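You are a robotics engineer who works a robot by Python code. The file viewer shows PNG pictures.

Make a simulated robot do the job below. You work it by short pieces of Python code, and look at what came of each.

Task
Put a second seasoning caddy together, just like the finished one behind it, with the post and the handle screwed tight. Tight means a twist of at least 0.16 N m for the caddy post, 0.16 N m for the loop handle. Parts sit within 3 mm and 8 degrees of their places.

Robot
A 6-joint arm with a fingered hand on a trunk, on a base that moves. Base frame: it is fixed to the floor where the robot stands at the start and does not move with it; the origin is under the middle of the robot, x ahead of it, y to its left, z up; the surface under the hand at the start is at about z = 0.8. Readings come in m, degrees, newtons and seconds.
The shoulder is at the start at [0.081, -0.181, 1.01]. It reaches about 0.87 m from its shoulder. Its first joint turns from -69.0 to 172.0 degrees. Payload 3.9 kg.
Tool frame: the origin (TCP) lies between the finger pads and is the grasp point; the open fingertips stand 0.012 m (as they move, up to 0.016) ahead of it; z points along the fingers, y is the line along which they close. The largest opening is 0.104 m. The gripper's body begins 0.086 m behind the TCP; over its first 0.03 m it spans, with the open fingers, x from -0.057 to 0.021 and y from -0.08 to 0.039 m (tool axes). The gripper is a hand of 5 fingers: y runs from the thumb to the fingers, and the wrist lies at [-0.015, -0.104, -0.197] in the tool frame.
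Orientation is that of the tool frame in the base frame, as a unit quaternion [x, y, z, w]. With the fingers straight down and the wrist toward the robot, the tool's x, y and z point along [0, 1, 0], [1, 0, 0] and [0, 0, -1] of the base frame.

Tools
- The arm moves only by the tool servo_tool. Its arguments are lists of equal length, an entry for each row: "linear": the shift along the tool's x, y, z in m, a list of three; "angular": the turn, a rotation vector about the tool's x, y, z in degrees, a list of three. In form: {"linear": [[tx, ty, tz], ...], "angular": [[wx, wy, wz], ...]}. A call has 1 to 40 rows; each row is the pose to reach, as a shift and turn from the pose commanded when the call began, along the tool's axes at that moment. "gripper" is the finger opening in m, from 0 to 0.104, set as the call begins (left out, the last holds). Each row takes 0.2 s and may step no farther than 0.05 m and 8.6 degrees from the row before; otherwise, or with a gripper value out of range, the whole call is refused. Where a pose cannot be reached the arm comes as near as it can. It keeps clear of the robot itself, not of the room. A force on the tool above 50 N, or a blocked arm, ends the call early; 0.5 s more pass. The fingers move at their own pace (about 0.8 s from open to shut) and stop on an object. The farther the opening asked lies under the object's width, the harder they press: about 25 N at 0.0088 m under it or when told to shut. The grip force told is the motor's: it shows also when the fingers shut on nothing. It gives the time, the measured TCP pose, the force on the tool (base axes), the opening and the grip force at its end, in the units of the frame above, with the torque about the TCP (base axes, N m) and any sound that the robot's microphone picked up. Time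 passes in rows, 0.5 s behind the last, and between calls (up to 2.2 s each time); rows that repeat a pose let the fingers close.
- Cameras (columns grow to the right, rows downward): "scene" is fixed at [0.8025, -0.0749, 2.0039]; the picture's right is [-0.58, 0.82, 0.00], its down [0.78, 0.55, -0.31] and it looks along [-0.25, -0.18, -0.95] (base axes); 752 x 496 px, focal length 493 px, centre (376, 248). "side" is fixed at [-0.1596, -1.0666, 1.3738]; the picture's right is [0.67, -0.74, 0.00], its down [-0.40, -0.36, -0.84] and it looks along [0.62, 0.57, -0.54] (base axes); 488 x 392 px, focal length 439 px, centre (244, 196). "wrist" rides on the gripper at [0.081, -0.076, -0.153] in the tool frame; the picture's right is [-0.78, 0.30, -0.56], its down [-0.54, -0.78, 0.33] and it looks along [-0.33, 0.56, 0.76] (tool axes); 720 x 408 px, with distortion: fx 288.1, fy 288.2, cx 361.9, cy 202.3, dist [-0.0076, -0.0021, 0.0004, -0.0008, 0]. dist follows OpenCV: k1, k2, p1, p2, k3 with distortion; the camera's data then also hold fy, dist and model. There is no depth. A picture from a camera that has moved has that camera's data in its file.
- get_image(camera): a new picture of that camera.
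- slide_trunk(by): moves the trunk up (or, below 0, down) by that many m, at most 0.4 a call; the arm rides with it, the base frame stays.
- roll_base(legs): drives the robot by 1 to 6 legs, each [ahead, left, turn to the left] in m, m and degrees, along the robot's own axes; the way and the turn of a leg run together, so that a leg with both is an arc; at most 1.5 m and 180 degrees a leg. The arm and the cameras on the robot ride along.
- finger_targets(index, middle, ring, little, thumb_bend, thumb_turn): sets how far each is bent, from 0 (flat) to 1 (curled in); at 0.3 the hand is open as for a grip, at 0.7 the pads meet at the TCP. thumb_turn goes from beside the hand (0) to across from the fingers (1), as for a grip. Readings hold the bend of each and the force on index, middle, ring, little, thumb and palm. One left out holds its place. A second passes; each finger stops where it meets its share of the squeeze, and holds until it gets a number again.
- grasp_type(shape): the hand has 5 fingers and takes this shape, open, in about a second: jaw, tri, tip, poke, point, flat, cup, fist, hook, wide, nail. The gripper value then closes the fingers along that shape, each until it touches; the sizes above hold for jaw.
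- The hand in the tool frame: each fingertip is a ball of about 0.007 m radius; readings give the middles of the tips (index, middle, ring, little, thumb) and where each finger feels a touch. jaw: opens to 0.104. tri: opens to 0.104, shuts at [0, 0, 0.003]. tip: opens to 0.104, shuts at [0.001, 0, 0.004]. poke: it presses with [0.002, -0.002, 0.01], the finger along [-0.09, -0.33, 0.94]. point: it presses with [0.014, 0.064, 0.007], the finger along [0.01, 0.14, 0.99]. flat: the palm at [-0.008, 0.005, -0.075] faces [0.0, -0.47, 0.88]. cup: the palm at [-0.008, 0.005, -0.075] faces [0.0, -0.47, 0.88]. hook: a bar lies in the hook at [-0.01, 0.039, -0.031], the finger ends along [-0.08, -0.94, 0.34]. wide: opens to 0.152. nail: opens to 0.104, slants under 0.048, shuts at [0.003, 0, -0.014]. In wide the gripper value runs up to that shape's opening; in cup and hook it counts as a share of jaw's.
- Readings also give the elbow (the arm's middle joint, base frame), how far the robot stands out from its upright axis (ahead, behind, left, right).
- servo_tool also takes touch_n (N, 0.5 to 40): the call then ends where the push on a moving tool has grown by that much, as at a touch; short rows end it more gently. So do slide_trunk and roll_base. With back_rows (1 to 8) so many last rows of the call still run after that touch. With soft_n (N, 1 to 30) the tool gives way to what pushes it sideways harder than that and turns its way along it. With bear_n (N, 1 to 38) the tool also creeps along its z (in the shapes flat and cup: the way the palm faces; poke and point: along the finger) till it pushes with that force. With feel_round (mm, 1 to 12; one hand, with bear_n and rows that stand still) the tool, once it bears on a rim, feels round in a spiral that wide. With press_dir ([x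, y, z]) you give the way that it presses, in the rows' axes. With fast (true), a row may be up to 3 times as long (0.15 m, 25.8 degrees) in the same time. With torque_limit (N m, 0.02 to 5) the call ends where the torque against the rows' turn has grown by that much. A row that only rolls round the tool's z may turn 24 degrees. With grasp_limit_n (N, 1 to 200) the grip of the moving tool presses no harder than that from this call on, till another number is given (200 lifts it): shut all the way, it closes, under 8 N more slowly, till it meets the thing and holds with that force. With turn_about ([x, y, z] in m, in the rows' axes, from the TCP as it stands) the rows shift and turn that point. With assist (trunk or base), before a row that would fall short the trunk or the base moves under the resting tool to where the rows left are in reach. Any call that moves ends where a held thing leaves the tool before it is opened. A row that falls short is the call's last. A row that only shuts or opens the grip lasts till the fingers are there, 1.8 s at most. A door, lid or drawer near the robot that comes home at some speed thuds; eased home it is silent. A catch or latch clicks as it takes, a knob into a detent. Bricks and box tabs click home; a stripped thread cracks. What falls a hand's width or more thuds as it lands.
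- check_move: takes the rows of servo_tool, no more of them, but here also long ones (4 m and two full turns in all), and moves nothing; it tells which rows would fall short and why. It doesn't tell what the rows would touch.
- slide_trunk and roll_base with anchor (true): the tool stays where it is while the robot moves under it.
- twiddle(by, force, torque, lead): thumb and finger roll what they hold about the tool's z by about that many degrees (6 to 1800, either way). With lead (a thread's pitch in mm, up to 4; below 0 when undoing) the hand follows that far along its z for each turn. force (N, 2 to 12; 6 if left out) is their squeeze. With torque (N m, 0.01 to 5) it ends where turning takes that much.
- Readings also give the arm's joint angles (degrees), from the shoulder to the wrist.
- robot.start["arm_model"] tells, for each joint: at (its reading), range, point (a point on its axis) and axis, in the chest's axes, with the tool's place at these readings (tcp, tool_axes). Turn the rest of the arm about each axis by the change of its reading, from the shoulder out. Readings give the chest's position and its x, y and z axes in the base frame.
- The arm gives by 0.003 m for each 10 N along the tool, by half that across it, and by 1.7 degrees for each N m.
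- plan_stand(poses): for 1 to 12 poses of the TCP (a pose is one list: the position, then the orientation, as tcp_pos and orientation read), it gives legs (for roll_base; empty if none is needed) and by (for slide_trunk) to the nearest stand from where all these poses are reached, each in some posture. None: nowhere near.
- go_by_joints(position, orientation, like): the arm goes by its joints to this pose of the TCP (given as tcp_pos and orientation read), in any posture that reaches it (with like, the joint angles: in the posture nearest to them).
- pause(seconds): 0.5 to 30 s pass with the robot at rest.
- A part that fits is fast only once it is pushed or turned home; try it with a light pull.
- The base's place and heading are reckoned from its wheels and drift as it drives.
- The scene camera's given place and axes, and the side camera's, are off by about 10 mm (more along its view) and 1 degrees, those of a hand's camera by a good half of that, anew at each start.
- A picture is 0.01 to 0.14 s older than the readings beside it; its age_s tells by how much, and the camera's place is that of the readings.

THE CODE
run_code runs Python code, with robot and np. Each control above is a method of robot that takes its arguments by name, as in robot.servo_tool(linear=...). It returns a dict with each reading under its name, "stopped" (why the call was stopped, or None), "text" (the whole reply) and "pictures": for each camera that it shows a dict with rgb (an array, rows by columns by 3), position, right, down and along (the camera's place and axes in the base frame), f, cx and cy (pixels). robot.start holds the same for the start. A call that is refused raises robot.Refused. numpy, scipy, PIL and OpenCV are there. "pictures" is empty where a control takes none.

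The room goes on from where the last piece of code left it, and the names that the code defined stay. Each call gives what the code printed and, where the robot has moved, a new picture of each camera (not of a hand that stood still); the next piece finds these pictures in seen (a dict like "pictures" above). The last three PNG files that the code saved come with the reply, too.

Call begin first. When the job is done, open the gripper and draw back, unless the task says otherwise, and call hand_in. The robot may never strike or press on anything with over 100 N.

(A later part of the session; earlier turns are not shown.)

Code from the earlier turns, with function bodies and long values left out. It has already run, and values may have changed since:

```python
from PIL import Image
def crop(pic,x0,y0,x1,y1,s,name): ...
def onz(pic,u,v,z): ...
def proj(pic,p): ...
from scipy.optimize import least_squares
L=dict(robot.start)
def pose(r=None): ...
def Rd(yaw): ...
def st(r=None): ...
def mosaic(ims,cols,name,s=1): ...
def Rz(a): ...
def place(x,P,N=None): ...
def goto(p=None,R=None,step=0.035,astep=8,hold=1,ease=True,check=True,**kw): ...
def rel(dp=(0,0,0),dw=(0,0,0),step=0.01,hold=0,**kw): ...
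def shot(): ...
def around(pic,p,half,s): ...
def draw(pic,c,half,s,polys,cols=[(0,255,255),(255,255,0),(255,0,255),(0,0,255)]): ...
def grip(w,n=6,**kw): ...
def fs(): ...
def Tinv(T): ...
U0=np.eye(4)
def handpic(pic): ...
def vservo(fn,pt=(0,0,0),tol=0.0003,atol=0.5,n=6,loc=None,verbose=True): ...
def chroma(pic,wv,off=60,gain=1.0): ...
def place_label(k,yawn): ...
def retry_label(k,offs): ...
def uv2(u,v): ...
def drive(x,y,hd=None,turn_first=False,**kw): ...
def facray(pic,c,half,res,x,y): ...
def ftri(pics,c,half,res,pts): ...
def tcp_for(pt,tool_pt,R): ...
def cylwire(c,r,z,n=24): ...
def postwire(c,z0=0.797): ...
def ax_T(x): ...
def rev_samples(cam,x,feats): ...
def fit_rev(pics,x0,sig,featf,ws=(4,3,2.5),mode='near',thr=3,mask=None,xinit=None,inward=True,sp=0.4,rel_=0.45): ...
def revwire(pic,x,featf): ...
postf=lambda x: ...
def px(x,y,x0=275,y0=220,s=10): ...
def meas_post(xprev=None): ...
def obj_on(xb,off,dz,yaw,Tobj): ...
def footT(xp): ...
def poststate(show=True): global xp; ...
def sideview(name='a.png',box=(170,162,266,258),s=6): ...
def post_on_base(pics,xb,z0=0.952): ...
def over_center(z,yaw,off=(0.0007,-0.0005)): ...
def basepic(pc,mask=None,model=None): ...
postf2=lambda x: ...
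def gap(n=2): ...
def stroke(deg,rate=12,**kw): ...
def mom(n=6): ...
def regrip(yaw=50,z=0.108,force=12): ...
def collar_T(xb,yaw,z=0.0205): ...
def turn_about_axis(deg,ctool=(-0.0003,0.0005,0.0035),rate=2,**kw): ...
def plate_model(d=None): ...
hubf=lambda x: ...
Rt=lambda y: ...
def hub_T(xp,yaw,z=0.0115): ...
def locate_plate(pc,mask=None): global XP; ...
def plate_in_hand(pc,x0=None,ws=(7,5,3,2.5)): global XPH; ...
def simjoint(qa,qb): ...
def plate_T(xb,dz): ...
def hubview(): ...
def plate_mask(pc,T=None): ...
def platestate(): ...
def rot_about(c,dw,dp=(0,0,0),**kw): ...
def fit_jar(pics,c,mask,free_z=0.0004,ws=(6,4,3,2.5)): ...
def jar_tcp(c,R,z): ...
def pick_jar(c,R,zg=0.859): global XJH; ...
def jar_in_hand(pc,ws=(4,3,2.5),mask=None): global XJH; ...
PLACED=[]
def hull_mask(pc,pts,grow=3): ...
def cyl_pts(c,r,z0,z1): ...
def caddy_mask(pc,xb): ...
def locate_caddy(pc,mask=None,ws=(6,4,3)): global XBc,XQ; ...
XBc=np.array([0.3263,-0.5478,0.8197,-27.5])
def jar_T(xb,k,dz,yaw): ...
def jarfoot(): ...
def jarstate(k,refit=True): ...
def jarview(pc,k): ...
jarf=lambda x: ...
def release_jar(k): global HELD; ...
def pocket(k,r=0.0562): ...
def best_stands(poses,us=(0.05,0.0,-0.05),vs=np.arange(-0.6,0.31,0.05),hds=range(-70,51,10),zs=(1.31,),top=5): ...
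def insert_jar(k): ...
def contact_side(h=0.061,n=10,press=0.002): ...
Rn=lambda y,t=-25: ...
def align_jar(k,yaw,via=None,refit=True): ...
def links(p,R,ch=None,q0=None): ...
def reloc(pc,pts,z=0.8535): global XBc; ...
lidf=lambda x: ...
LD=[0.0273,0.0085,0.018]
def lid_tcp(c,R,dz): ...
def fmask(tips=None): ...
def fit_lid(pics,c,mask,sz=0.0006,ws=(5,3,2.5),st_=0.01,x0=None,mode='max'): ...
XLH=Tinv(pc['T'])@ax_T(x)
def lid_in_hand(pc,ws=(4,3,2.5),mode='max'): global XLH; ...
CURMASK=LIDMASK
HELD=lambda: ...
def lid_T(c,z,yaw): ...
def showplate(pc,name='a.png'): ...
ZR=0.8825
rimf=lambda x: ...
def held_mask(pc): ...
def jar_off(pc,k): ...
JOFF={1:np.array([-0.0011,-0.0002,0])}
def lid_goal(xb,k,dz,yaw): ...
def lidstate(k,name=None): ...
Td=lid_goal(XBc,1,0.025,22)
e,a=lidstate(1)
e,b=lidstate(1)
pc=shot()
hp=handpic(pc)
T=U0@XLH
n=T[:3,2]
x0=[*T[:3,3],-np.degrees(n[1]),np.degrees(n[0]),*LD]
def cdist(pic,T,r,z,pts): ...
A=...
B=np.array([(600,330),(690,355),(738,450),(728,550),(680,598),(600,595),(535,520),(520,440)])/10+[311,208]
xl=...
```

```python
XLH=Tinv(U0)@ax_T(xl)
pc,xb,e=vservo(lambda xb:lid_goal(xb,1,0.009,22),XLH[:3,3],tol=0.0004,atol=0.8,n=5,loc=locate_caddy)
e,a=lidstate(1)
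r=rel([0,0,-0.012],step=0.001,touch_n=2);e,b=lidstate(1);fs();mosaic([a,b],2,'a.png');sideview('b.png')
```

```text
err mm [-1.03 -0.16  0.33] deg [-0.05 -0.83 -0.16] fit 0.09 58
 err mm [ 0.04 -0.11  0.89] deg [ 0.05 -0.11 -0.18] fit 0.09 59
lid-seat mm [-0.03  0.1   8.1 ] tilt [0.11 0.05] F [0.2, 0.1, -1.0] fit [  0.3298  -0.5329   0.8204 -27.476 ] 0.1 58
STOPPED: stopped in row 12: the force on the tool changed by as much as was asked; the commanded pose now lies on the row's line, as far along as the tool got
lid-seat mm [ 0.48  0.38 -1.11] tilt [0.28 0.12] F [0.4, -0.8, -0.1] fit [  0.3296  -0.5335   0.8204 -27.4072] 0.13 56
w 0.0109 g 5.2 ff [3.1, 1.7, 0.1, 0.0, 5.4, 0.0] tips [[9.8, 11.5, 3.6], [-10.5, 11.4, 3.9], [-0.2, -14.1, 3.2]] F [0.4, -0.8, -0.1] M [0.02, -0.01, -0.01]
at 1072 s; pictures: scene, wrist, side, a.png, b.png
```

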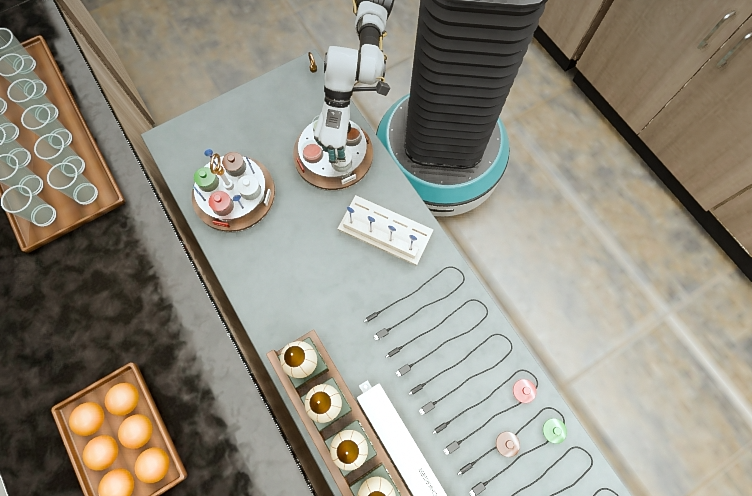

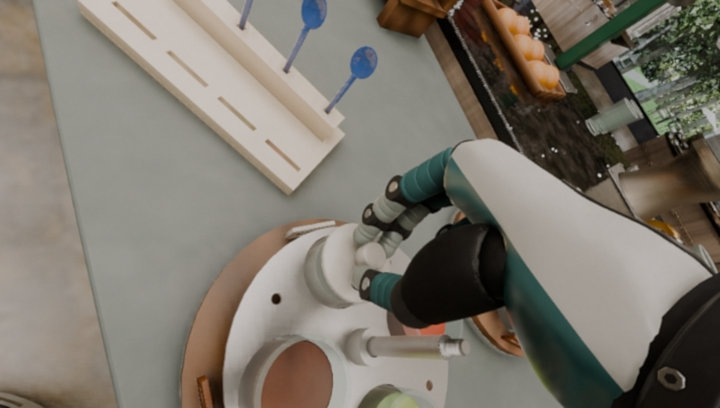

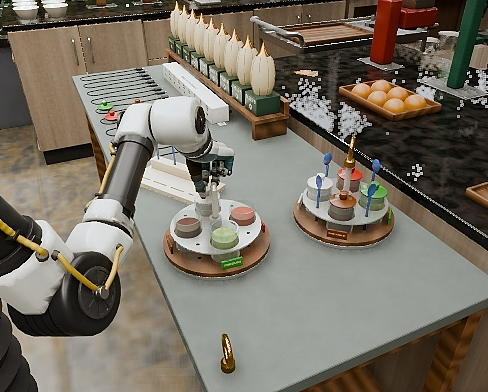

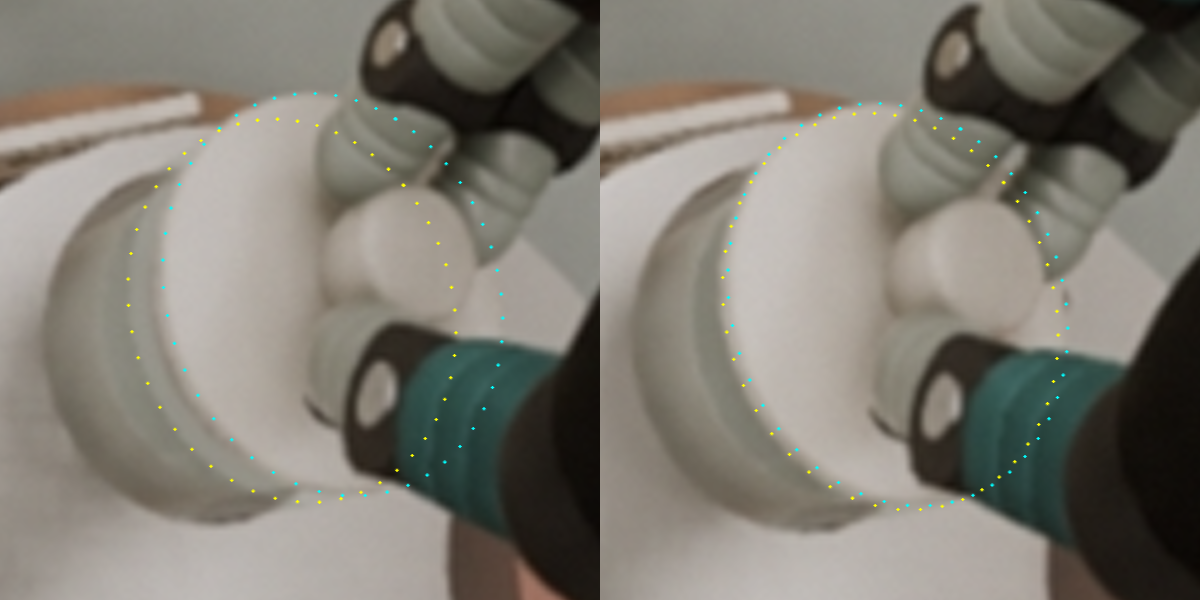

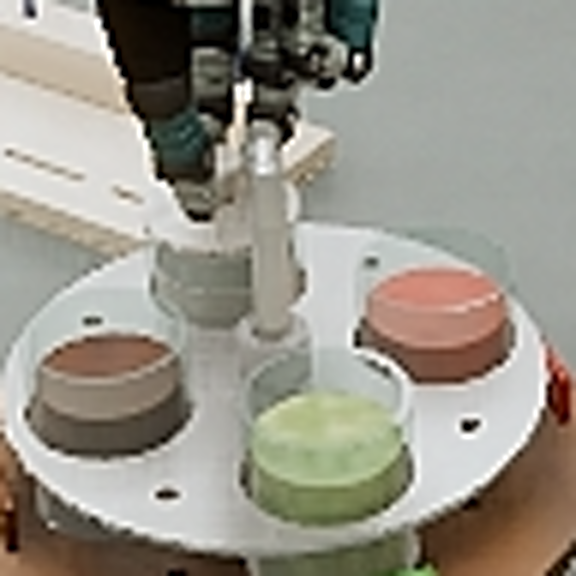

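```python
def release_lid(k):
    global HELD,CURMASK
    grip(0.032,n=5);fs();HELD=None
    r=rel([0,0,0.03],step=0.006,touch_n=3);PLACED.append(((Rz(90*k)@[0.0562,0,0])[:2],0.029,0.06,0.07));PLACED.append(((Rz(90*k)@[0.0562,0,0])[:2],0.01,0.06,0.085))
    CURMASK=fmask();p1_=shot()
    rel([0,0,0.05],step=0.015);pc=shot();ims=[]
    for p in(p1_,pc):
        xb,m,n=locate_caddy(p,CURMASK);c=place(xb,(Rz(90*k)@[0.0562,0,0]+JOFF[k])[None])[0];c[2]=xb[2]+ZR-0.8197+0.003
        x,m,n=fit_rev([p],[*c,0,0,*LD],[.0005,.0005,.003,3,3,1e-5,1e-5,1e-5],lidf,ws=(3,2),thr=1.5,mask=CURMASK)
        print('lid off',((x[:3]-c)*1000).round(2),x[3:5].round(1),m,n);ims.append(draw(p,c,(50,50),6,[revwire(p,[*c,0,0,*LD],lidf)]))
    mosaic(ims,2,'a.png')
release_lid(1);sideview('b.png')
```

```text
w 0.0325 g 0.2 ff [0.0, 0.0, 0.0, 0.0, 0.1, 0.0] tips [[9.1, 22.5, 3.8], [-9.0, 23.0, 3.7], [0.4, -23.4, 2.9]] F [0.7, -0.6, -0.9] M [0.02, 0.03, 0.03]
lid off [-1.38  0.88  1.46] [-0.2  1.1] 0.32 54
lid off [ 0.05  0.66 -1.49] [0.7 0.6] 0.29 63
at 1077 s; pictures: scene, wrist, side, a.png, b.png
```

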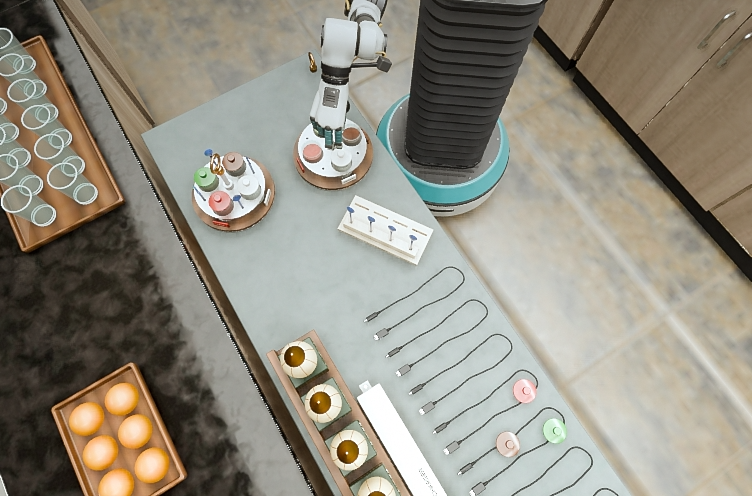

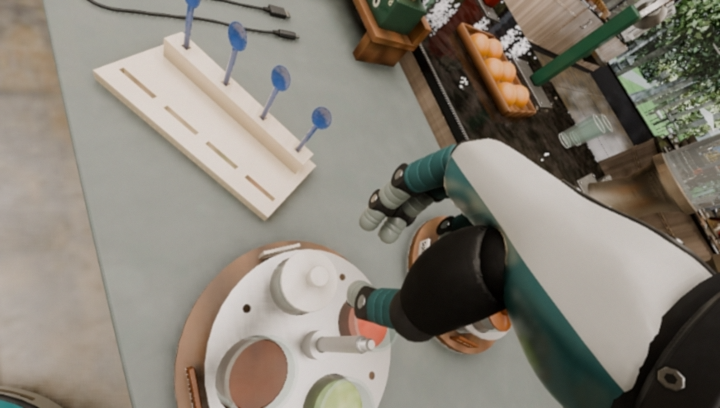

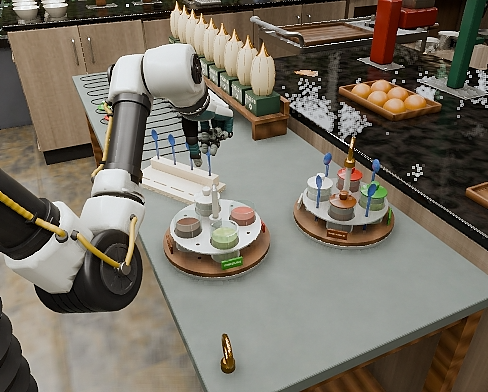

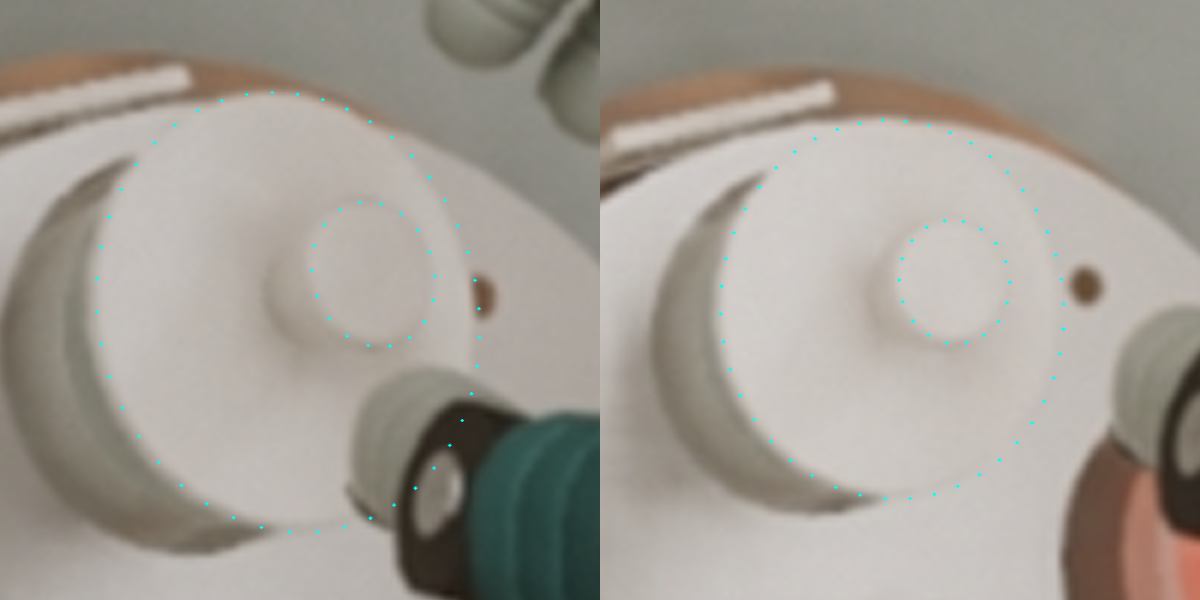

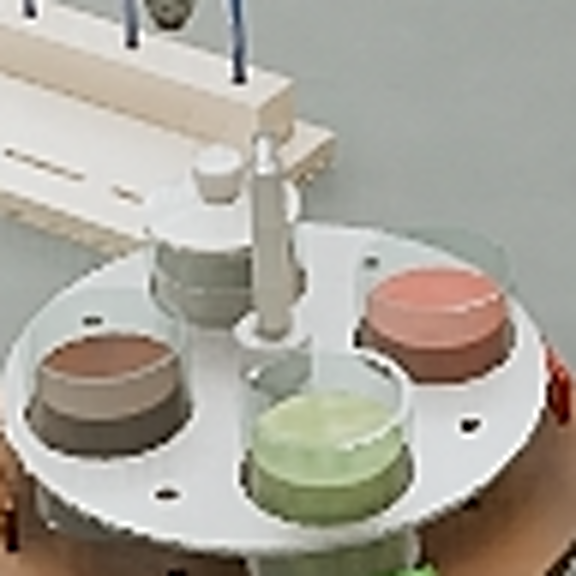

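```python
cL={0:np.array([0.575,0.19,0.812]),3:np.array([0.608,0.29,0.812]),2:np.array([0.695,0.22,0.812])}
for yw in (-20,0,20,40):
    print(yw,best_stands([(np.r_[cL[0][:2],0.825],Rd(yw)),(np.r_[cL[2][:2],0.825],Rd(yw)),(np.r_[cL[3][:2],0.825],Rd(yw)),(np.r_[cL[0][:2],1.03],Rd(yw))],us=(0,-0.05),vs=np.arange(0,0.9,0.1),hds=range(-20,61,10),top=3))
for k,yws in ((0,(40,55)),(2,(-80,-70,-60)),(3,(-28,-10,0,20))):
  for yw in yws:
    p=pocket(k);print(k,yw,best_stands([(np.r_[p[:2],0.90],Rd(yw)),(np.r_[p[:2],1.02],Rd(yw))],top=2))
```

```text
-20 [(np.float64(7.7), -0.05, np.float64(0.8), -20, 1.31, [15.0, 47.0, 0.0, 107.0, 44.0, -80.0, 13.0]), (np.float64(1.3), -0.05, np.float64(0.1), 50, 1.31, [22.0, 16.0, 0.0, 109.0, -21.0, -114.0, 55.0]), (np.float64(0.4), -0.05, np.float64(0.7), -20, 1.31, [20.0, 25.0, 0.0, 115.0, 24.0, -95.0, 10.0])]
0 [(np.float64(9.3), -0.05, np.float64(0.0), 60, 1.31, [21.0, 29.0, 0.0, 105.0, -3.0, -105.0, 53.0]), (np.float64(7.3), -0.05, np.float64(0.1), 50, 1.31, [16.0, 23.0, 0.0, 117.0, -4.0, -108.0, 46.0]), (np.float64(7.0), 0, np.float64(0.7), -20, 1.31, [9.0, 46.0, 0.0, 124.0, 51.0, -83.0, 6.0])]
20 [(np.float64(14.5), -0.05, np.float64(0.0), 60, 1.31, [14.0, 39.0, 0.0, 111.0, 15.0, -95.0, 46.0]), (np.float64(12.3), 0, np.float64(0.0), 60, 1.31, [16.0, 28.0, 0.0, 116.0, 5.0, -102.0, 42.0]), (np.float64(12.1), -0.05, np.float64(0.1), 50, 1.31, [9.0, 37.0, 0.0, 122.0, 17.0, -97.0, 42.0])]
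40 [(np.float64(12.6), 0, np.float64(0.0), 60, 1.31, [9.0, 42.0, 0.0, 119.0, 26.0, -90.0, 36.0]), (np.float64(11.3), -0.05, np.float64(0.6), -10, 1.31, [18.0, 44.0, 0.0, 113.0, 70.0, -90.0, -25.0]), (np.float64(10.0), 0, np.float64(0.1), 50, 1.31, [3.0, 42.0, 0.0, 130.0, 29.0, -91.0, 34.0])]
0 40 [(np.float64(22.5), -0.05, np.float64(-0.6), 30, 1.31, [31.0, 25.0, 0.0, 96.0, 31.0, -89.0, -6.0]), (np.float64(22.2), -0.05, np.float64(-0.5), 20, 1.31, [29.0, 24.0, 0.0, 100.0, 36.0, -91.0, -12.0])]
0 55 [(np.float64(25.4), -0.05, np.float64(-0.6), 30, 1.31, [33.0, 28.0, 0.0, 92.0, 43.0, -90.0, -20.0]), (np.float64(22.3), 0.0, np.float64(-0.6), 30, 1.31, [27.0, 26.0, 0.0, 103.0, 40.0, -93.0, -14.0])]
2 -80 [(np.float64(24.5), 0.0, np.float64(0.2), -30, 1.31, [30.0, 30.0, 0.0, 87.0, 3.0, -91.0, 42.0]), (np.float64(22.9), -0.05, np.float64(0.2), -30, 1.31, [40.0, 24.0, 0.0, 73.0, -4.0, -85.0, 38.0])]
2 -70 [(np.float64(25.0), -0.05, np.float64(0.2), -30, 1.31, [38.0, 27.0, 0.0, 76.0, 4.0, -83.0, 30.0]), (np.float64(24.9), 0.05, np.float64(0.25), -40, 1.31, [35.0, 27.0, 0.0, 82.0, 9.0, -84.0, 23.0])]
2 -60 [(np.float64(25.6), -0.05, np.float64(0.2), -30, 1.31, [37.0, 29.0, 0.0, 77.0, 12.0, -81.0, 21.0]), (np.float64(25.3), 0.05, np.float64(0.25), -40, 1.31, [34.0, 30.0, 0.0, 83.0, 18.0, -82.0, 14.0])]
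3 -28 [(np.float64(25.7), -0.05, np.float64(-0.05), -20, 1.31, [27.0, 29.0, 0.0, 99.0, 24.0, -87.0, 11.0]), (np.float64(25.6), 0.0, np.float64(0.05), -30, 1.31, [32.0, 29.0, 0.0, 91.0, 31.0, -85.0, -1.0])]
3 -10 [(np.float64(25.2), 0.0, np.float64(0.0), -30, 1.31, [32.0, 28.0, 0.0, 93.0, 40.0, -89.0, -15.0]), (np.float64(24.4), 0.05, np.float64(0.1), -40, 1.31, [42.0, 26.0, 0.0, 78.0, 43.0, -89.0, -31.0])]
3 0 [(np.float64(25.6), -0.05, np.float64(-0.1), -20, 1.31, [29.0, 29.0, 0.0, 98.0, 40.0, -89.0, -12.0]), (np.float64(24.7), 0.0, np.float64(0.0), -30, 1.31, [34.0, 29.0, 0.0, 90.0, 47.0, -90.0, -25.0])]
3 20 [(np.float64(21.8), -0.05, np.float64(-0.1), -20, 1.31, [34.0, 31.0, 0.0, 91.0, 54.0, -93.0, -32.0]), (np.float64(20.4), 0.0, np.float64(-0.15), -20, 1.31, [24.0, 31.0, 0.0, 109.0, 53.0, -95.0, -22.0])]
at 1077 s; pictures: none, as the robot has not moved
```

```python
def travel_pose(z=1.06):
    ox,oy,oh=L['robot x, y, heading'];p=np.array([ox,oy,0])+Rz(oh)@[0.50,-0.30,z]
    p0=pose()[0]
    if p0[2]<1.02:goto([p0[0],p0[1],1.03],step=0.025)
    goto(p,Rd(oh),step=0.03,astep=7)
travel_pose();st()
drive(*uv2(-0.03,0.05),55);st()
goto([0.61,0.22,0.97],Rd(20),step=0.025);st();pc=shot();crop(pc,120,80,480,408,3,'a.png')
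```

```text
p [ 0.349  -0.4536  1.0605] yaw 30.2 z [ 0.001 -0.003 -1.   ] F [0.2, 0.5, 0.8] M [0.02, 0.02, -0.02] w 0.0325 g 0.0 q [26.8, 17.9, 0.0, 116.4, 17.9, -104.5, 7.9]
odo [-0.0115, 0.0452, 54.8] uv [-0.028   0.0373]
p [0.5226 0.2794 1.0607] yaw 54.6 z [ 0.001  0.002 -1.   ] F [0.4, 0.4, -0.1] M [0.0, -0.02, 0.01] w 0.0325 g 0.0 q [26.6, 18.0, 0.0, 116.6, 18.1, -104.3, 8.1]
p [0.6087 0.2185 0.9699] yaw 20.2 z [ 0.003 -0.002 -1.   ] F [0.3, -0.5, -0.1] M [0.03, 0.0, 0.0] w 0.0325 g 0.1 q [18.3, 23.1, 0.0, 102.3, 2.2, -89.1, 34.1]
at 1086 s; pictures: scene, wrist, side, a.png
```

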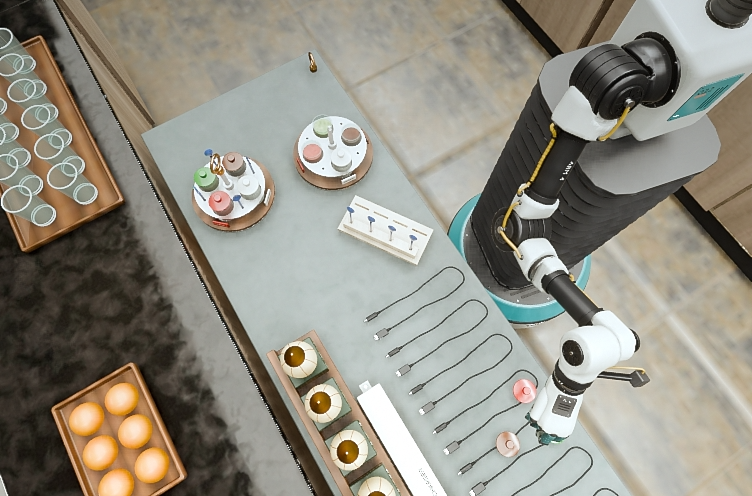

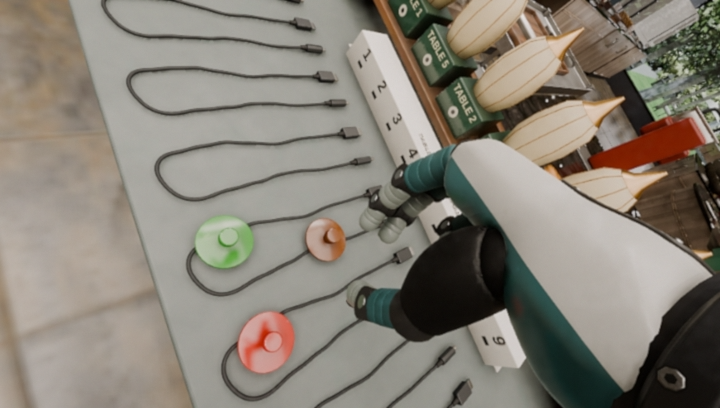

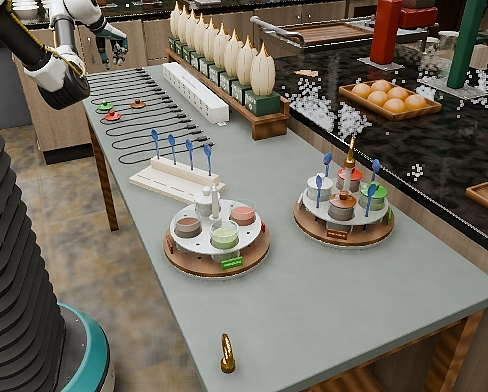

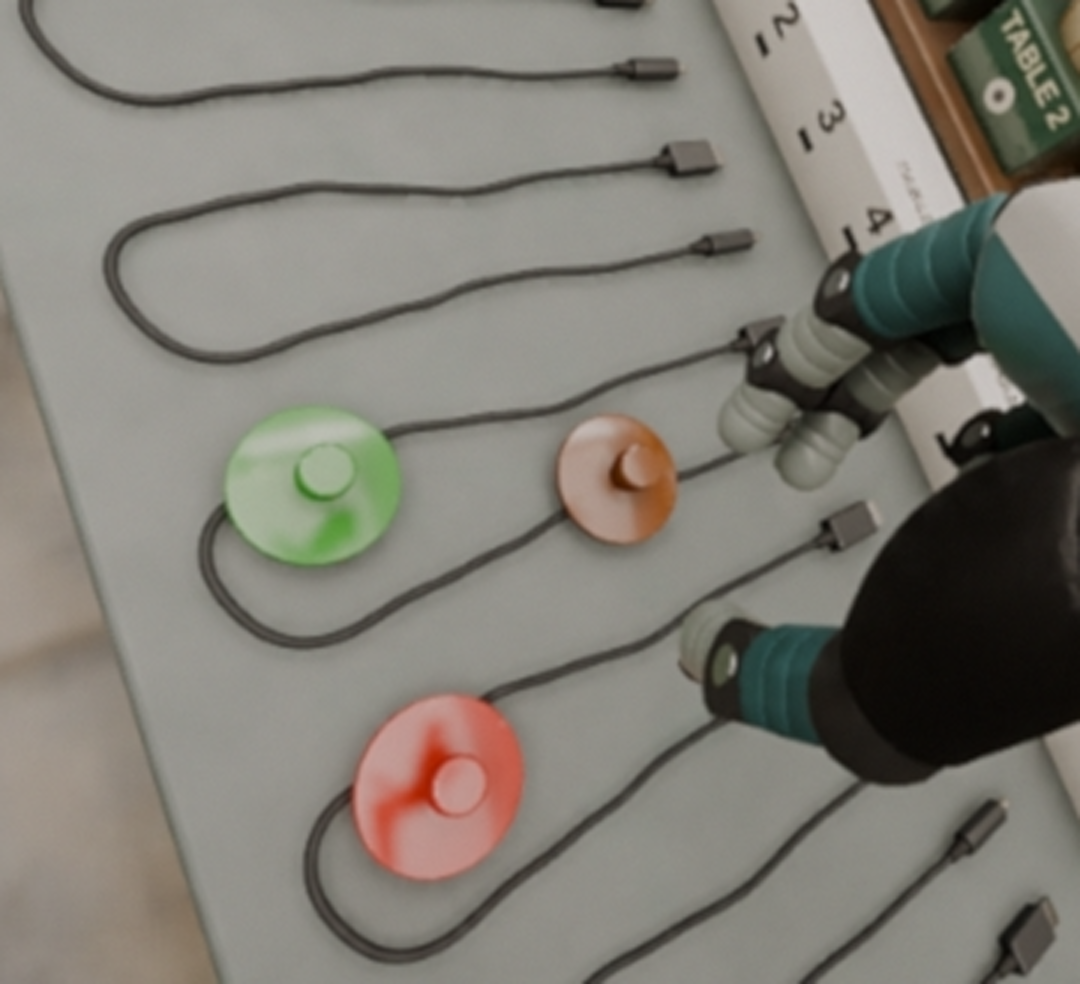

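```python
pA=pc
goto([0.60,0.19,0.92],Rd(0),step=0.02);pB=shot();st()
CW={0:(1,-.5,-.5),3:(-.5,1,-.5),2:(1,0,-1)};mk=fmask();ims=[]
for k,(u,v) in {0:(266,342),3:(224,242),2:(326,240)}.items():
    c=onz(pA,u,v,0.81);x,m,n=fit_lid([chroma(p,CW[k],60,1.5) for p in(pA,pB)],c,mk,sz=0.004,st_=5,ws=(5,3,2));cL[k]=x;print(k,x[:5],m,n)
    ims+=[draw(p,x[:3],(45,45),4,[revwire(p,x,lidf)]) for p in(pA,pB)]
mosaic(ims,2,'a.png')
```

```text
p [0.6018 0.1913 0.9195] yaw -0.4 z [-0.003  0.006 -1.   ] F [0.9, 0.5, 0.4] M [0.04, 0.03, -0.01] w 0.0325 g 0.0 q [14.4, 18.3, 0.0, 97.6, -11.4, -89.3, 52.1]
0 [ 0.5601  0.1933  0.8096 -1.995  -1.2698] 0.4 124
3 [ 0.596   0.2934  0.8097 -3.0496 -1.3902] 0.41 126
2 [0.6798 0.2221 0.8143 1.0562 1.7142] 0.34 125
at 1087 s; pictures: scene, wrist, side, a.png
```

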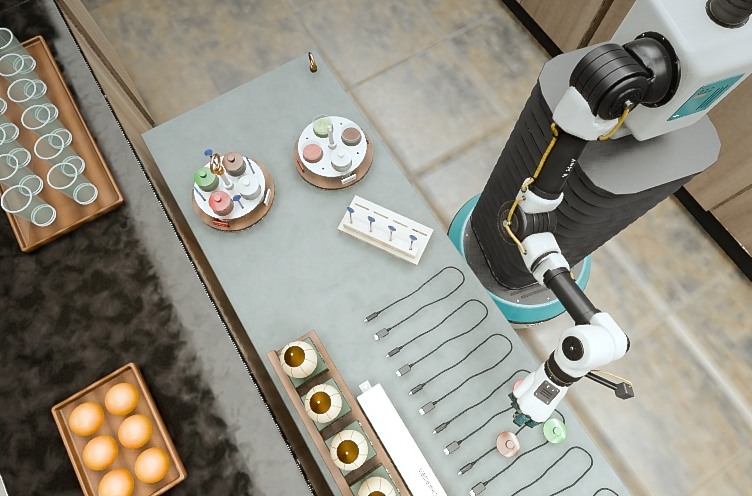

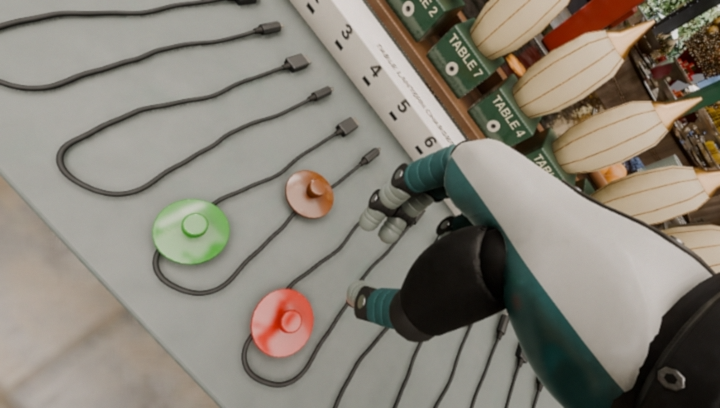

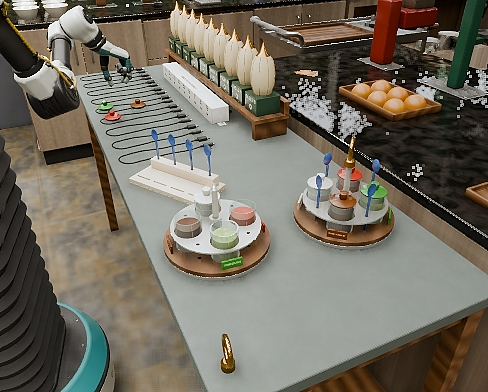

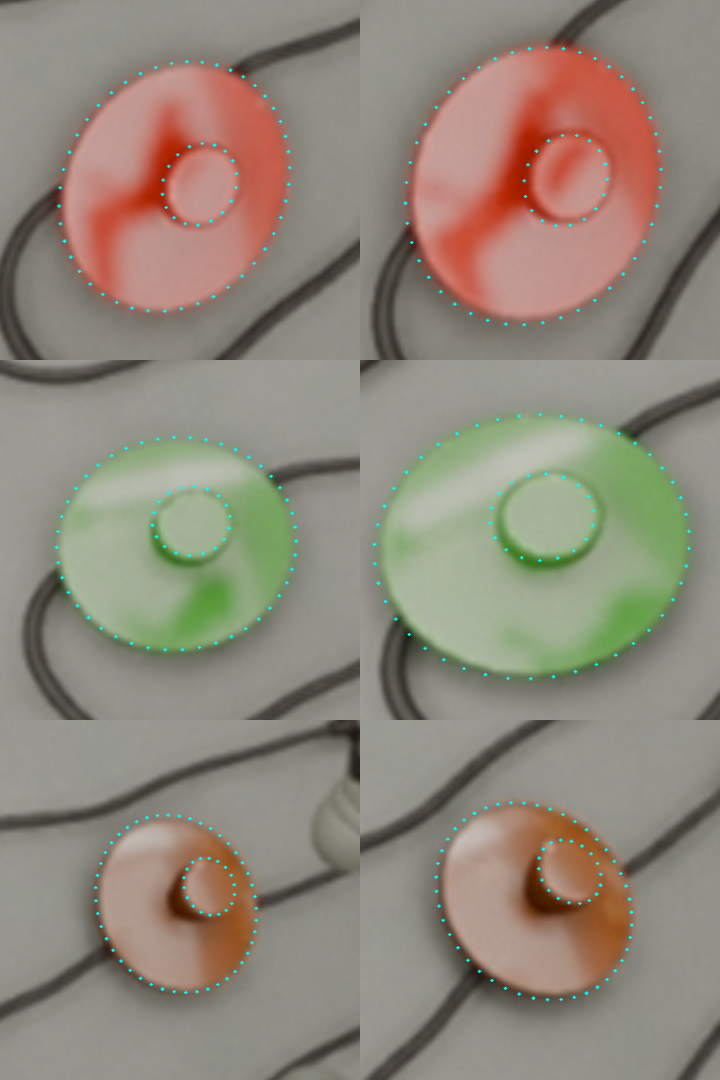

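```python
def over_lid(c,R):
    grip(0.036,n=2) if abs(L['gripper_width']-0.036)>0.005 else None
    goto(lid_tcp([c[0],c[1],0.8097],R,0.08),R,step=0.02);pa=shot()
    goto(lid_tcp([c[0],c[1],0.8097],R,0.035),R,step=0.012);pb=shot()
    x,m,n=fit_lid([pa,pb],[c[0],c[1],0.8097],fmask(),sz=0.001,st_=0.5,ws=(6,4,3,2),mode='near');print(x[:5],m,n)
    mosaic([draw(p,x[:3],(50,50),5,[revwire(p,x,lidf)]) for p in(pa,pb)],2,'a.png');return x
def pick_lid(x,R):
    global XLH,HELD,CURMASK
    x=np.array(x);z=x[2]
    r=goto(lid_tcp(x,R,0.0115),R,step=0.005,touch_n=2)
    for i in range(3):
        pc=shot();x,m,k=fit_lid([pc],[x[0],x[1],z],fmask(),sz=0.0002,ws=(4,3,2),mode='near');e=lid_tcp(x,R,0.0115)-pc['T'][:3,3];print(x[:3],'err',e*1000,m,k)
        if np.linalg.norm(e)<0.0009 or i==2:break
        rel(e,hold=1)
    a=draw(pc,x[:3],(60,60),5,[revwire(pc,x,lidf)]);XLH=Tinv(pc['T'])@ax_T(x)
    grip(0.024,n=3);grip(0.0,n=9,grasp_limit_n=6);fs()
    rel([0,0,0.02],step=0.004,hold=1);rel([0,0,0.04],step=0.01,hold=2);fs()
    CURMASK=fmask();HELD=lambda:cyl_pts((0,0),.0275,-.01,0.004)@XLH[:3,:3].T+XLH[:3,3]
    pc=shot();b=lid_in_hand(pc);mosaic([a,b],2,'a.png')
def lid_in_hand(pc,ws=(4,3,2),mode='near',z0=-0.0155):
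    global XLH
    hp=handpic(pc);T=U0@XLH;n=T[:3,2];x0=[T[0,3],T[1,3],z0,-np.degrees(n[1]),np.degrees(n[0]),*LD]
    mk=fmask();mk[238:272,355:386]=False
    x,m,k=fit_rev([hp],x0,[.002,.002,.0003,4,4]+[1e-5]*3,lidf2,ws=ws,thr=1.5,mask=mk,mode=mode)
    XLH=Tinv(U0)@ax_T(x);print('lid in hand',(x[:3]*1000).round(2),x[3:5].round(2),m,k)
    return draw(hp,[0,0,-0.012],(60,60),5,[revwire(hp,x,lidf2)])
lidf2=lambda x:[('arc',x[5],0,-95,80,30),('arc',x[5],0,150,185,5),('arc',0.0089,x[7],70,290,14)]
xr=over_lid(cL[0],Rd(20))
```

```text
[ 0.5631  0.1922  0.8044 -0.3599 -0.1528] 0.24 119
at 1090 s; pictures: scene, wrist, side, a.png
```

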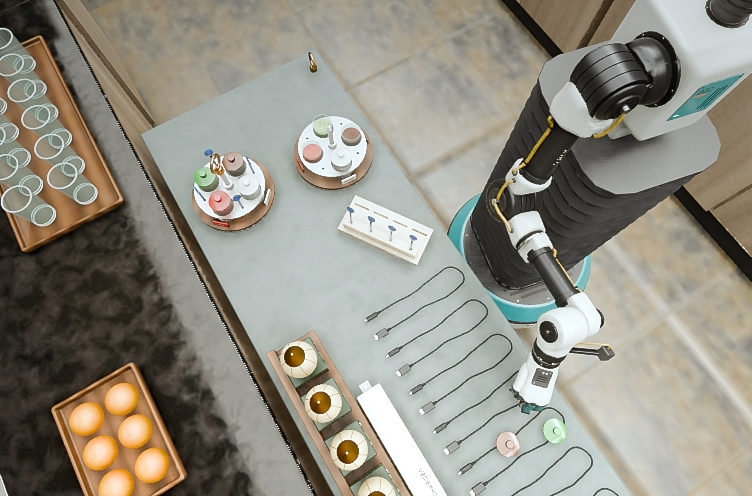

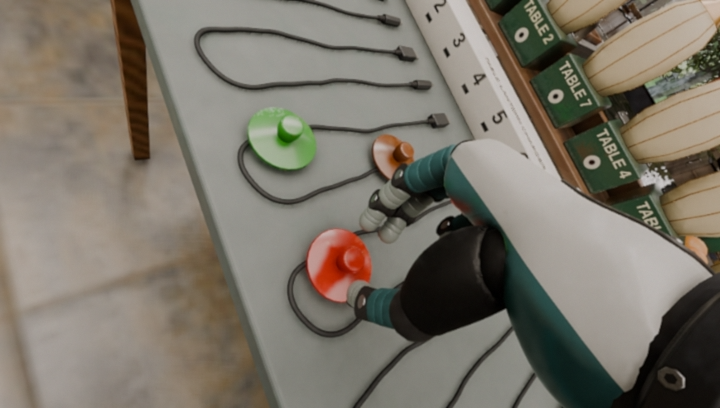

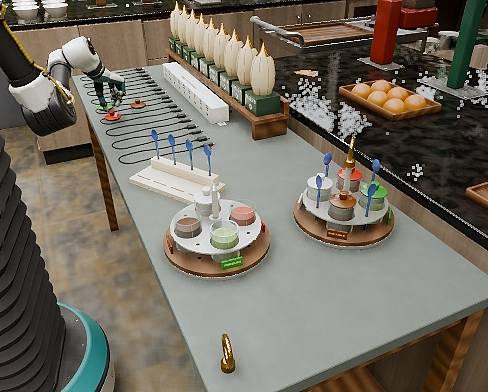

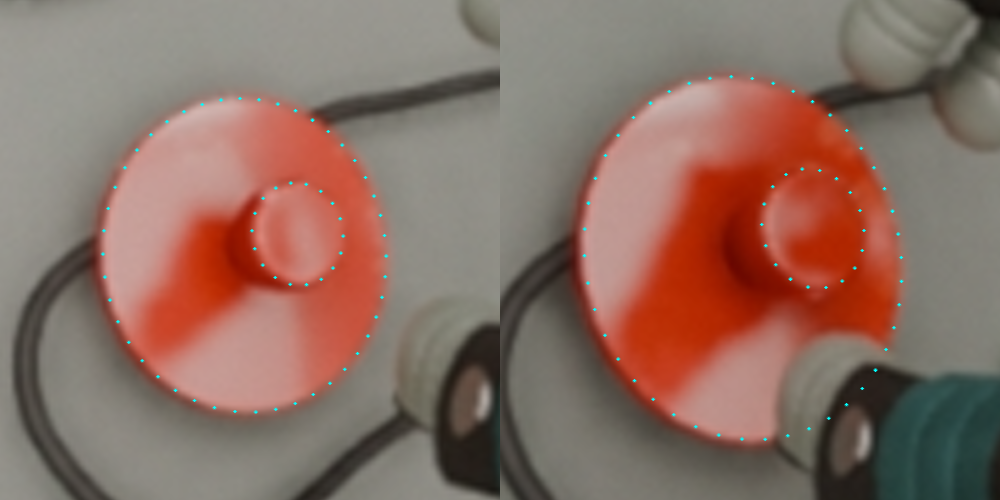

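```python
pC=shot();mk=fmask()
for k in (0,3,2):
    ps=[pA,pB,pC] if k!=2 else [pA,pB]
    x0=list(cL[k]);x0[3]=x0[4]=0
    x,m,n=fit_rev([chroma(p,CW[k],60,1.2) for p in ps],x0,[.01,.01,.01,.3,.3,.002,.002,.003],lambda x:lidf(x)[:1],ws=(3,2.5),thr=3,mask=mk,mode='max');print(k,x,m,n)
    cL[k]=x
```

```text
0 [ 0.5607  0.1929  0.8077 -0.0728  0.9349  0.0279  0.0085  0.018 ] 0.32 128
3 [ 0.5965  0.2937  0.807  -0.0244 -2.3211  0.0274  0.0085  0.018 ] 0.32 135
2 [0.6777 0.2228 0.8178 0.0051 0.0132 0.0267 0.0085 0.018 ] 0.25 90
at 1090 s; pictures: none, as the robot has not moved
```

```python
x,m,n=fit_lid([pC],[0.5605,0.193,0.809],fmask(),sz=0.0001,ws=(3,2),mode='near');print(x[:3],m)
pick_lid(x,Rd(20))
```

```text
[0.5624 0.1924 0.8054] 0.27
[0.5631 0.1922 0.8058] err [ 0.8361 -0.5249 -1.4651] 0.19 45
[0.5626 0.1921 0.8064] err [-0.4347 -0.1773 -0.3308] 0.18 45
w 0.0152 g 5.8 ff [5.3, 0.0, 0.0, 0.0, 7.6, 0.0] tips [[8.3, 14.2, 3.7], [-8.3, 10.5, 2.2], [0.1, -15.4, 2.6]] F [-2.4, 0.9, 7.8] M [0.03, 0.03, 0.04]
w 0.0128 g 6.2 ff [4.2, 0.7, 0.0, 0.0, 4.7, 0.1] tips [[8.8, 14.2, 4.3], [-8.6, 10.9, 2.1], [0.4, -12.9, 2.8]] F [-0.2, 0.5, 0.7] M [-0.02, -0.03, -0.01]
lid in hand [  0.32   1.01 -15.64] [-0.67  2.9 ] 0.15 41
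at 1098 s; pictures: scene, wrist, side, a.png
```

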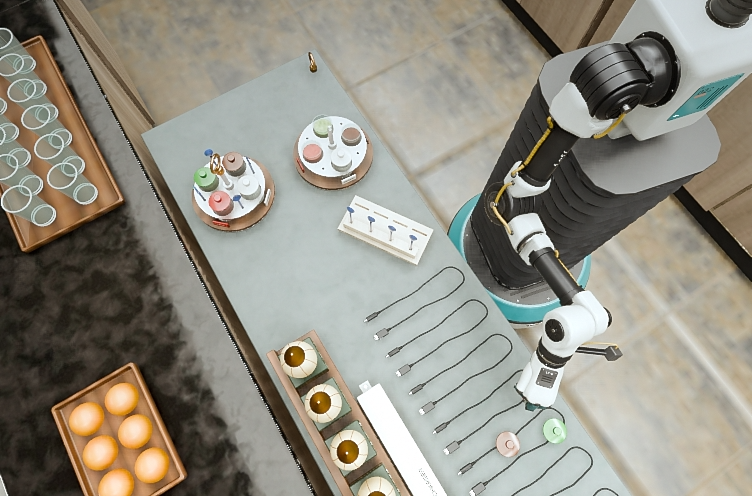

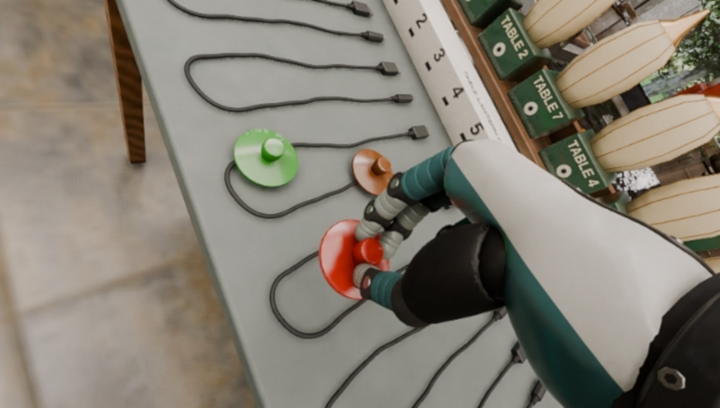

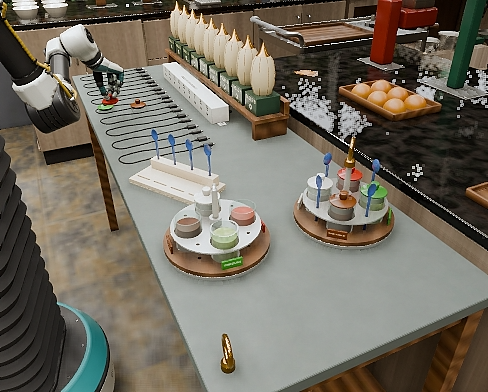

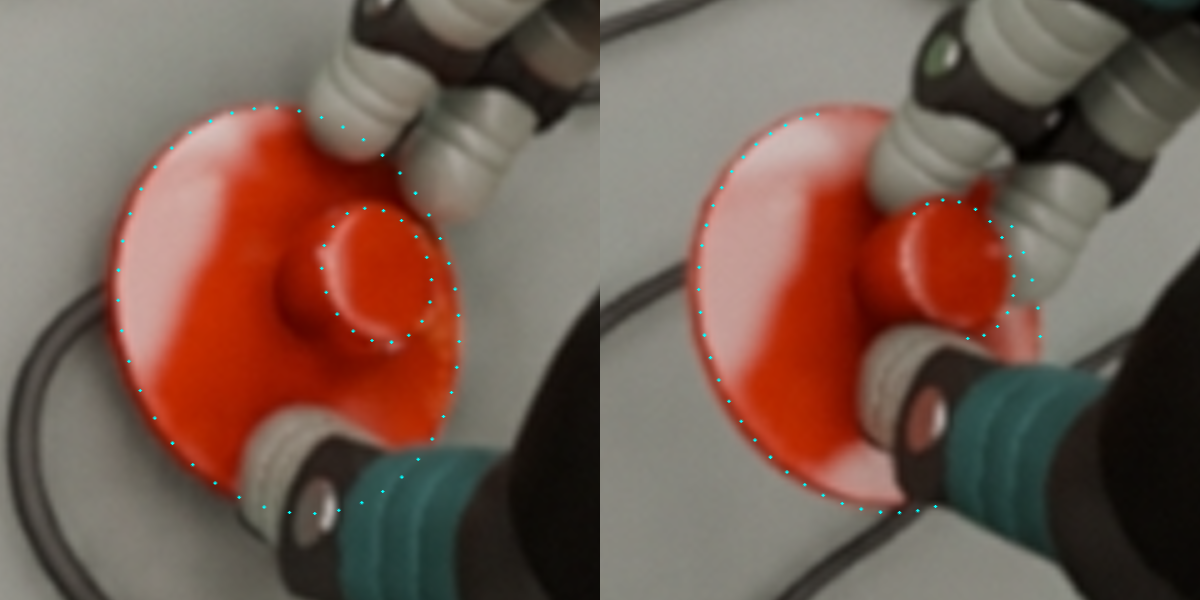

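```python
r=rel([0,0,-0.048],step=0.01);r=rel([0,0,-0.014],step=0.001,touch_n=1.5);st()
grip(0.036,n=5);rel([0,0,0.015],step=0.005,hold=1)
lidf3=lambda x:[('arc',x[5],0,95,265,22),('arc',x[5],-0.002,-85,85,22),('arc',0.0089,x[7],80,280,12)]
def fit_lid3(pics,c,mask,k,ws=(4,3,2)):
    return fit_rev([chroma(p,CW[k],60,1.0) for p in pics],[*c[:3],0,0,*LD],[.01,.01,1e-6,1e-3,1e-3,.001,1e-6,1e-6],lambda x:lidf3(x)[:2],ws=ws,thr=3,mask=mask,mode='max')
pc=shot();x,m,n=fit_lid3([pc],[0.561,0.193,0.8093],fmask(),0);print(x,m,n)
Image.fromarray(draw(pc,x[:3],(50,50),8,[revwire(pc,x,lidf3)])).save('a.png')
```

```text
STOPPED: stopped in row 10: the force on the tool changed by as much as was asked; the commanded pose now lies on the row's line, as far along as the tool got
p [0.5625 0.1901 0.8244] yaw 19.7 z [ 0.  0. -1.] F [-0.3, -0.7, -0.5] M [0.03, -0.01, -0.01] w 0.0125 g 6.1 q [2.7, 16.6, 0.0, 95.4, -6.3, -67.9, 39.5]
[ 0.5635  0.1937  0.8093 -0.      0.      0.0273  0.0085  0.018 ] 0.2 38
at 1105 s; pictures: scene, wrist, side, a.png
```

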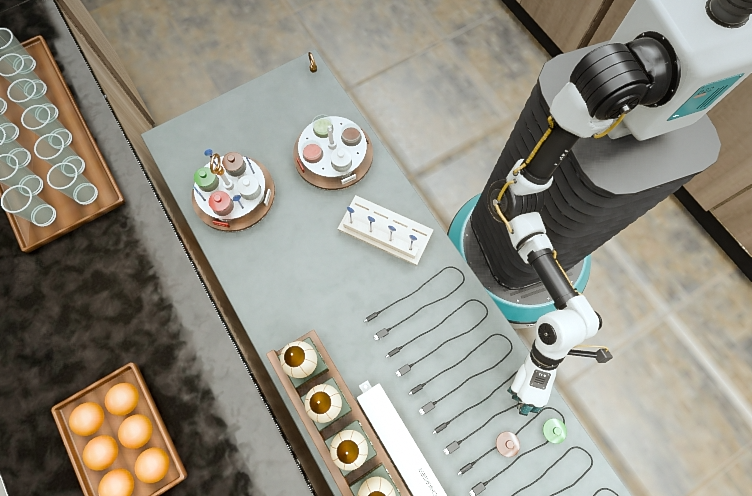

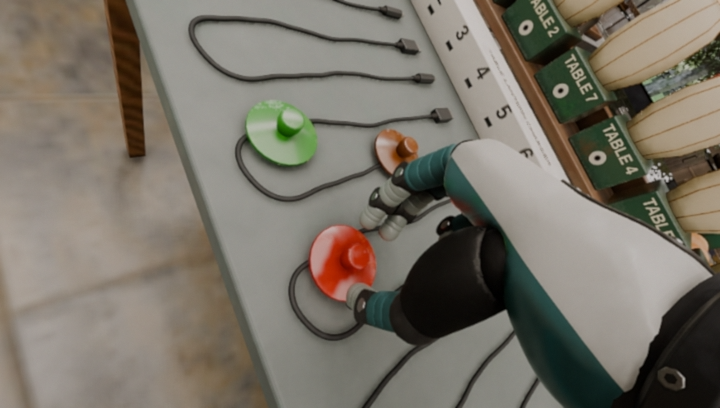

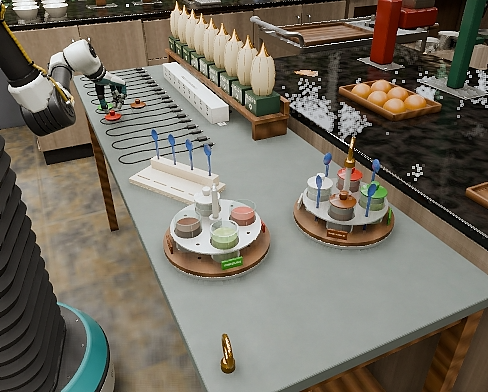

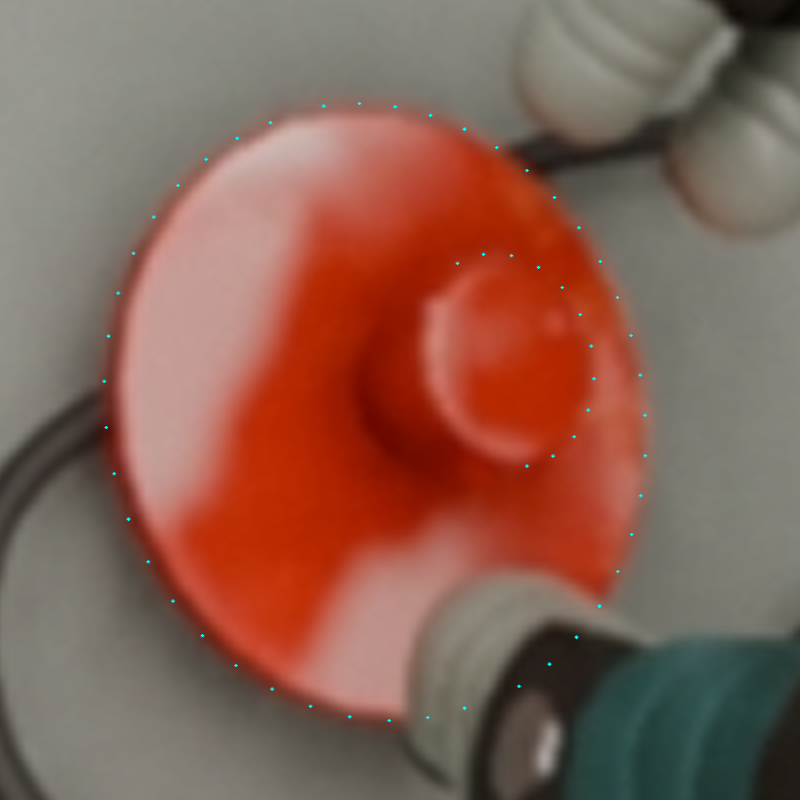

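```python
def pick_lid(x,R,k):
    global XLH,HELD,CURMASK
    x=np.array(x);z=x[2]
    r=goto(lid_tcp(x,R,0.012),R,step=0.005,touch_n=2)
    for i in range(3):
        pc=shot();x,m,n=fit_lid3([pc],[x[0],x[1],z],fmask(),k);e=lid_tcp(x,R,0.012)-pc['T'][:3,3];print(x[:3],x[5],'err',e*1000,m,n)
        if np.linalg.norm(e)<0.0009 or i==2:break
        rel(e,hold=1)
    a=draw(pc,x[:3],(60,60),5,[revwire(pc,x,lidf3)]);XLH=Tinv(pc['T'])@ax_T(x);print('before',((U0@XLH)[:3,3]*1000).round(2))
    grip(0.024,n=3);grip(0.0,n=9,grasp_limit_n=6);fs()
    rel([0,0,0.02],step=0.004,hold=1);rel([0,0,0.04],step=0.01,hold=2);fs()
    CURMASK=fmask();HELD=lambda:cyl_pts((0,0),.0275,-.01,0.004)@XLH[:3,:3].T+XLH[:3,3]
    pc=shot();b=lid_in_hand(pc,k);mosaic([a,b],2,'a.png')
lidf4=lambda x:[('arc',x[5],-0.002,-95,80,30),('arc',x[5],0,150,185,5),('arc',0.0089,x[7],70,290,14)]
def lid_in_hand(pc,k,ws=(4,3,2),z0=-0.0155):
    global XLH
    hp=handpic(pc);T=U0@XLH;n=T[:3,2];x0=[T[0,3],T[1,3],z0,-np.degrees(n[1]),np.degrees(n[0]),*LD]
    mk=fmask();mk[238:272,355:386]=False
    x,m,n=fit_rev([chroma(hp,CW[k],60,1.0)],x0,[.002,.002,1e-6,4,4]+[1e-6]*3,lidf4,ws=ws,thr=3,mask=mk,mode='max')
    XLH=Tinv(U0)@ax_T(x);print('lid in hand',(x[:3]*1000).round(2),x[3:5].round(2),m,n)
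    return draw(hp,[0,0,-0.012],(60,60),5,[revwire(hp,x,lidf4)])
pick_lid(x,Rd(20),0)
```

```text
[0.5632 0.1949 0.8093] 0.027134404473622725 err [ 0.3113 -0.7677 -0.9632] 0.22 29
[0.5633 0.1943 0.8093] 0.0271527821634865 err [ 0.0132 -0.0882  0.7127] 0.22 30
before [  0.48   0.22 -14.79]
w 0.0097 g 5.7 ff [5.4, 3.9, 0.0, 0.1, 6.4, 0.1] tips [[9.1, 12.0, 4.3], [-8.3, 9.4, 3.2], [0.2, -15.0, 2.7]] F [-0.6, -0.7, 1.6] M [0.04, -0.02, 0.02]
w 0.0101 g 5.9 ff [3.4, 2.2, 0.0, 0.0, 5.8, 0.0] tips [[9.1, 12.0, 4.3], [-8.5, 10.1, 3.1], [1.2, -14.2, 2.9]] F [0.4, 0.2, -0.4] M [-0.01, 0.01, -0.02]
lid in hand [  0.03   0.32 -15.5 ] [0.01 0.3 ] 0.23 43
at 1114 s; pictures: scene, wrist, side, a.png
```

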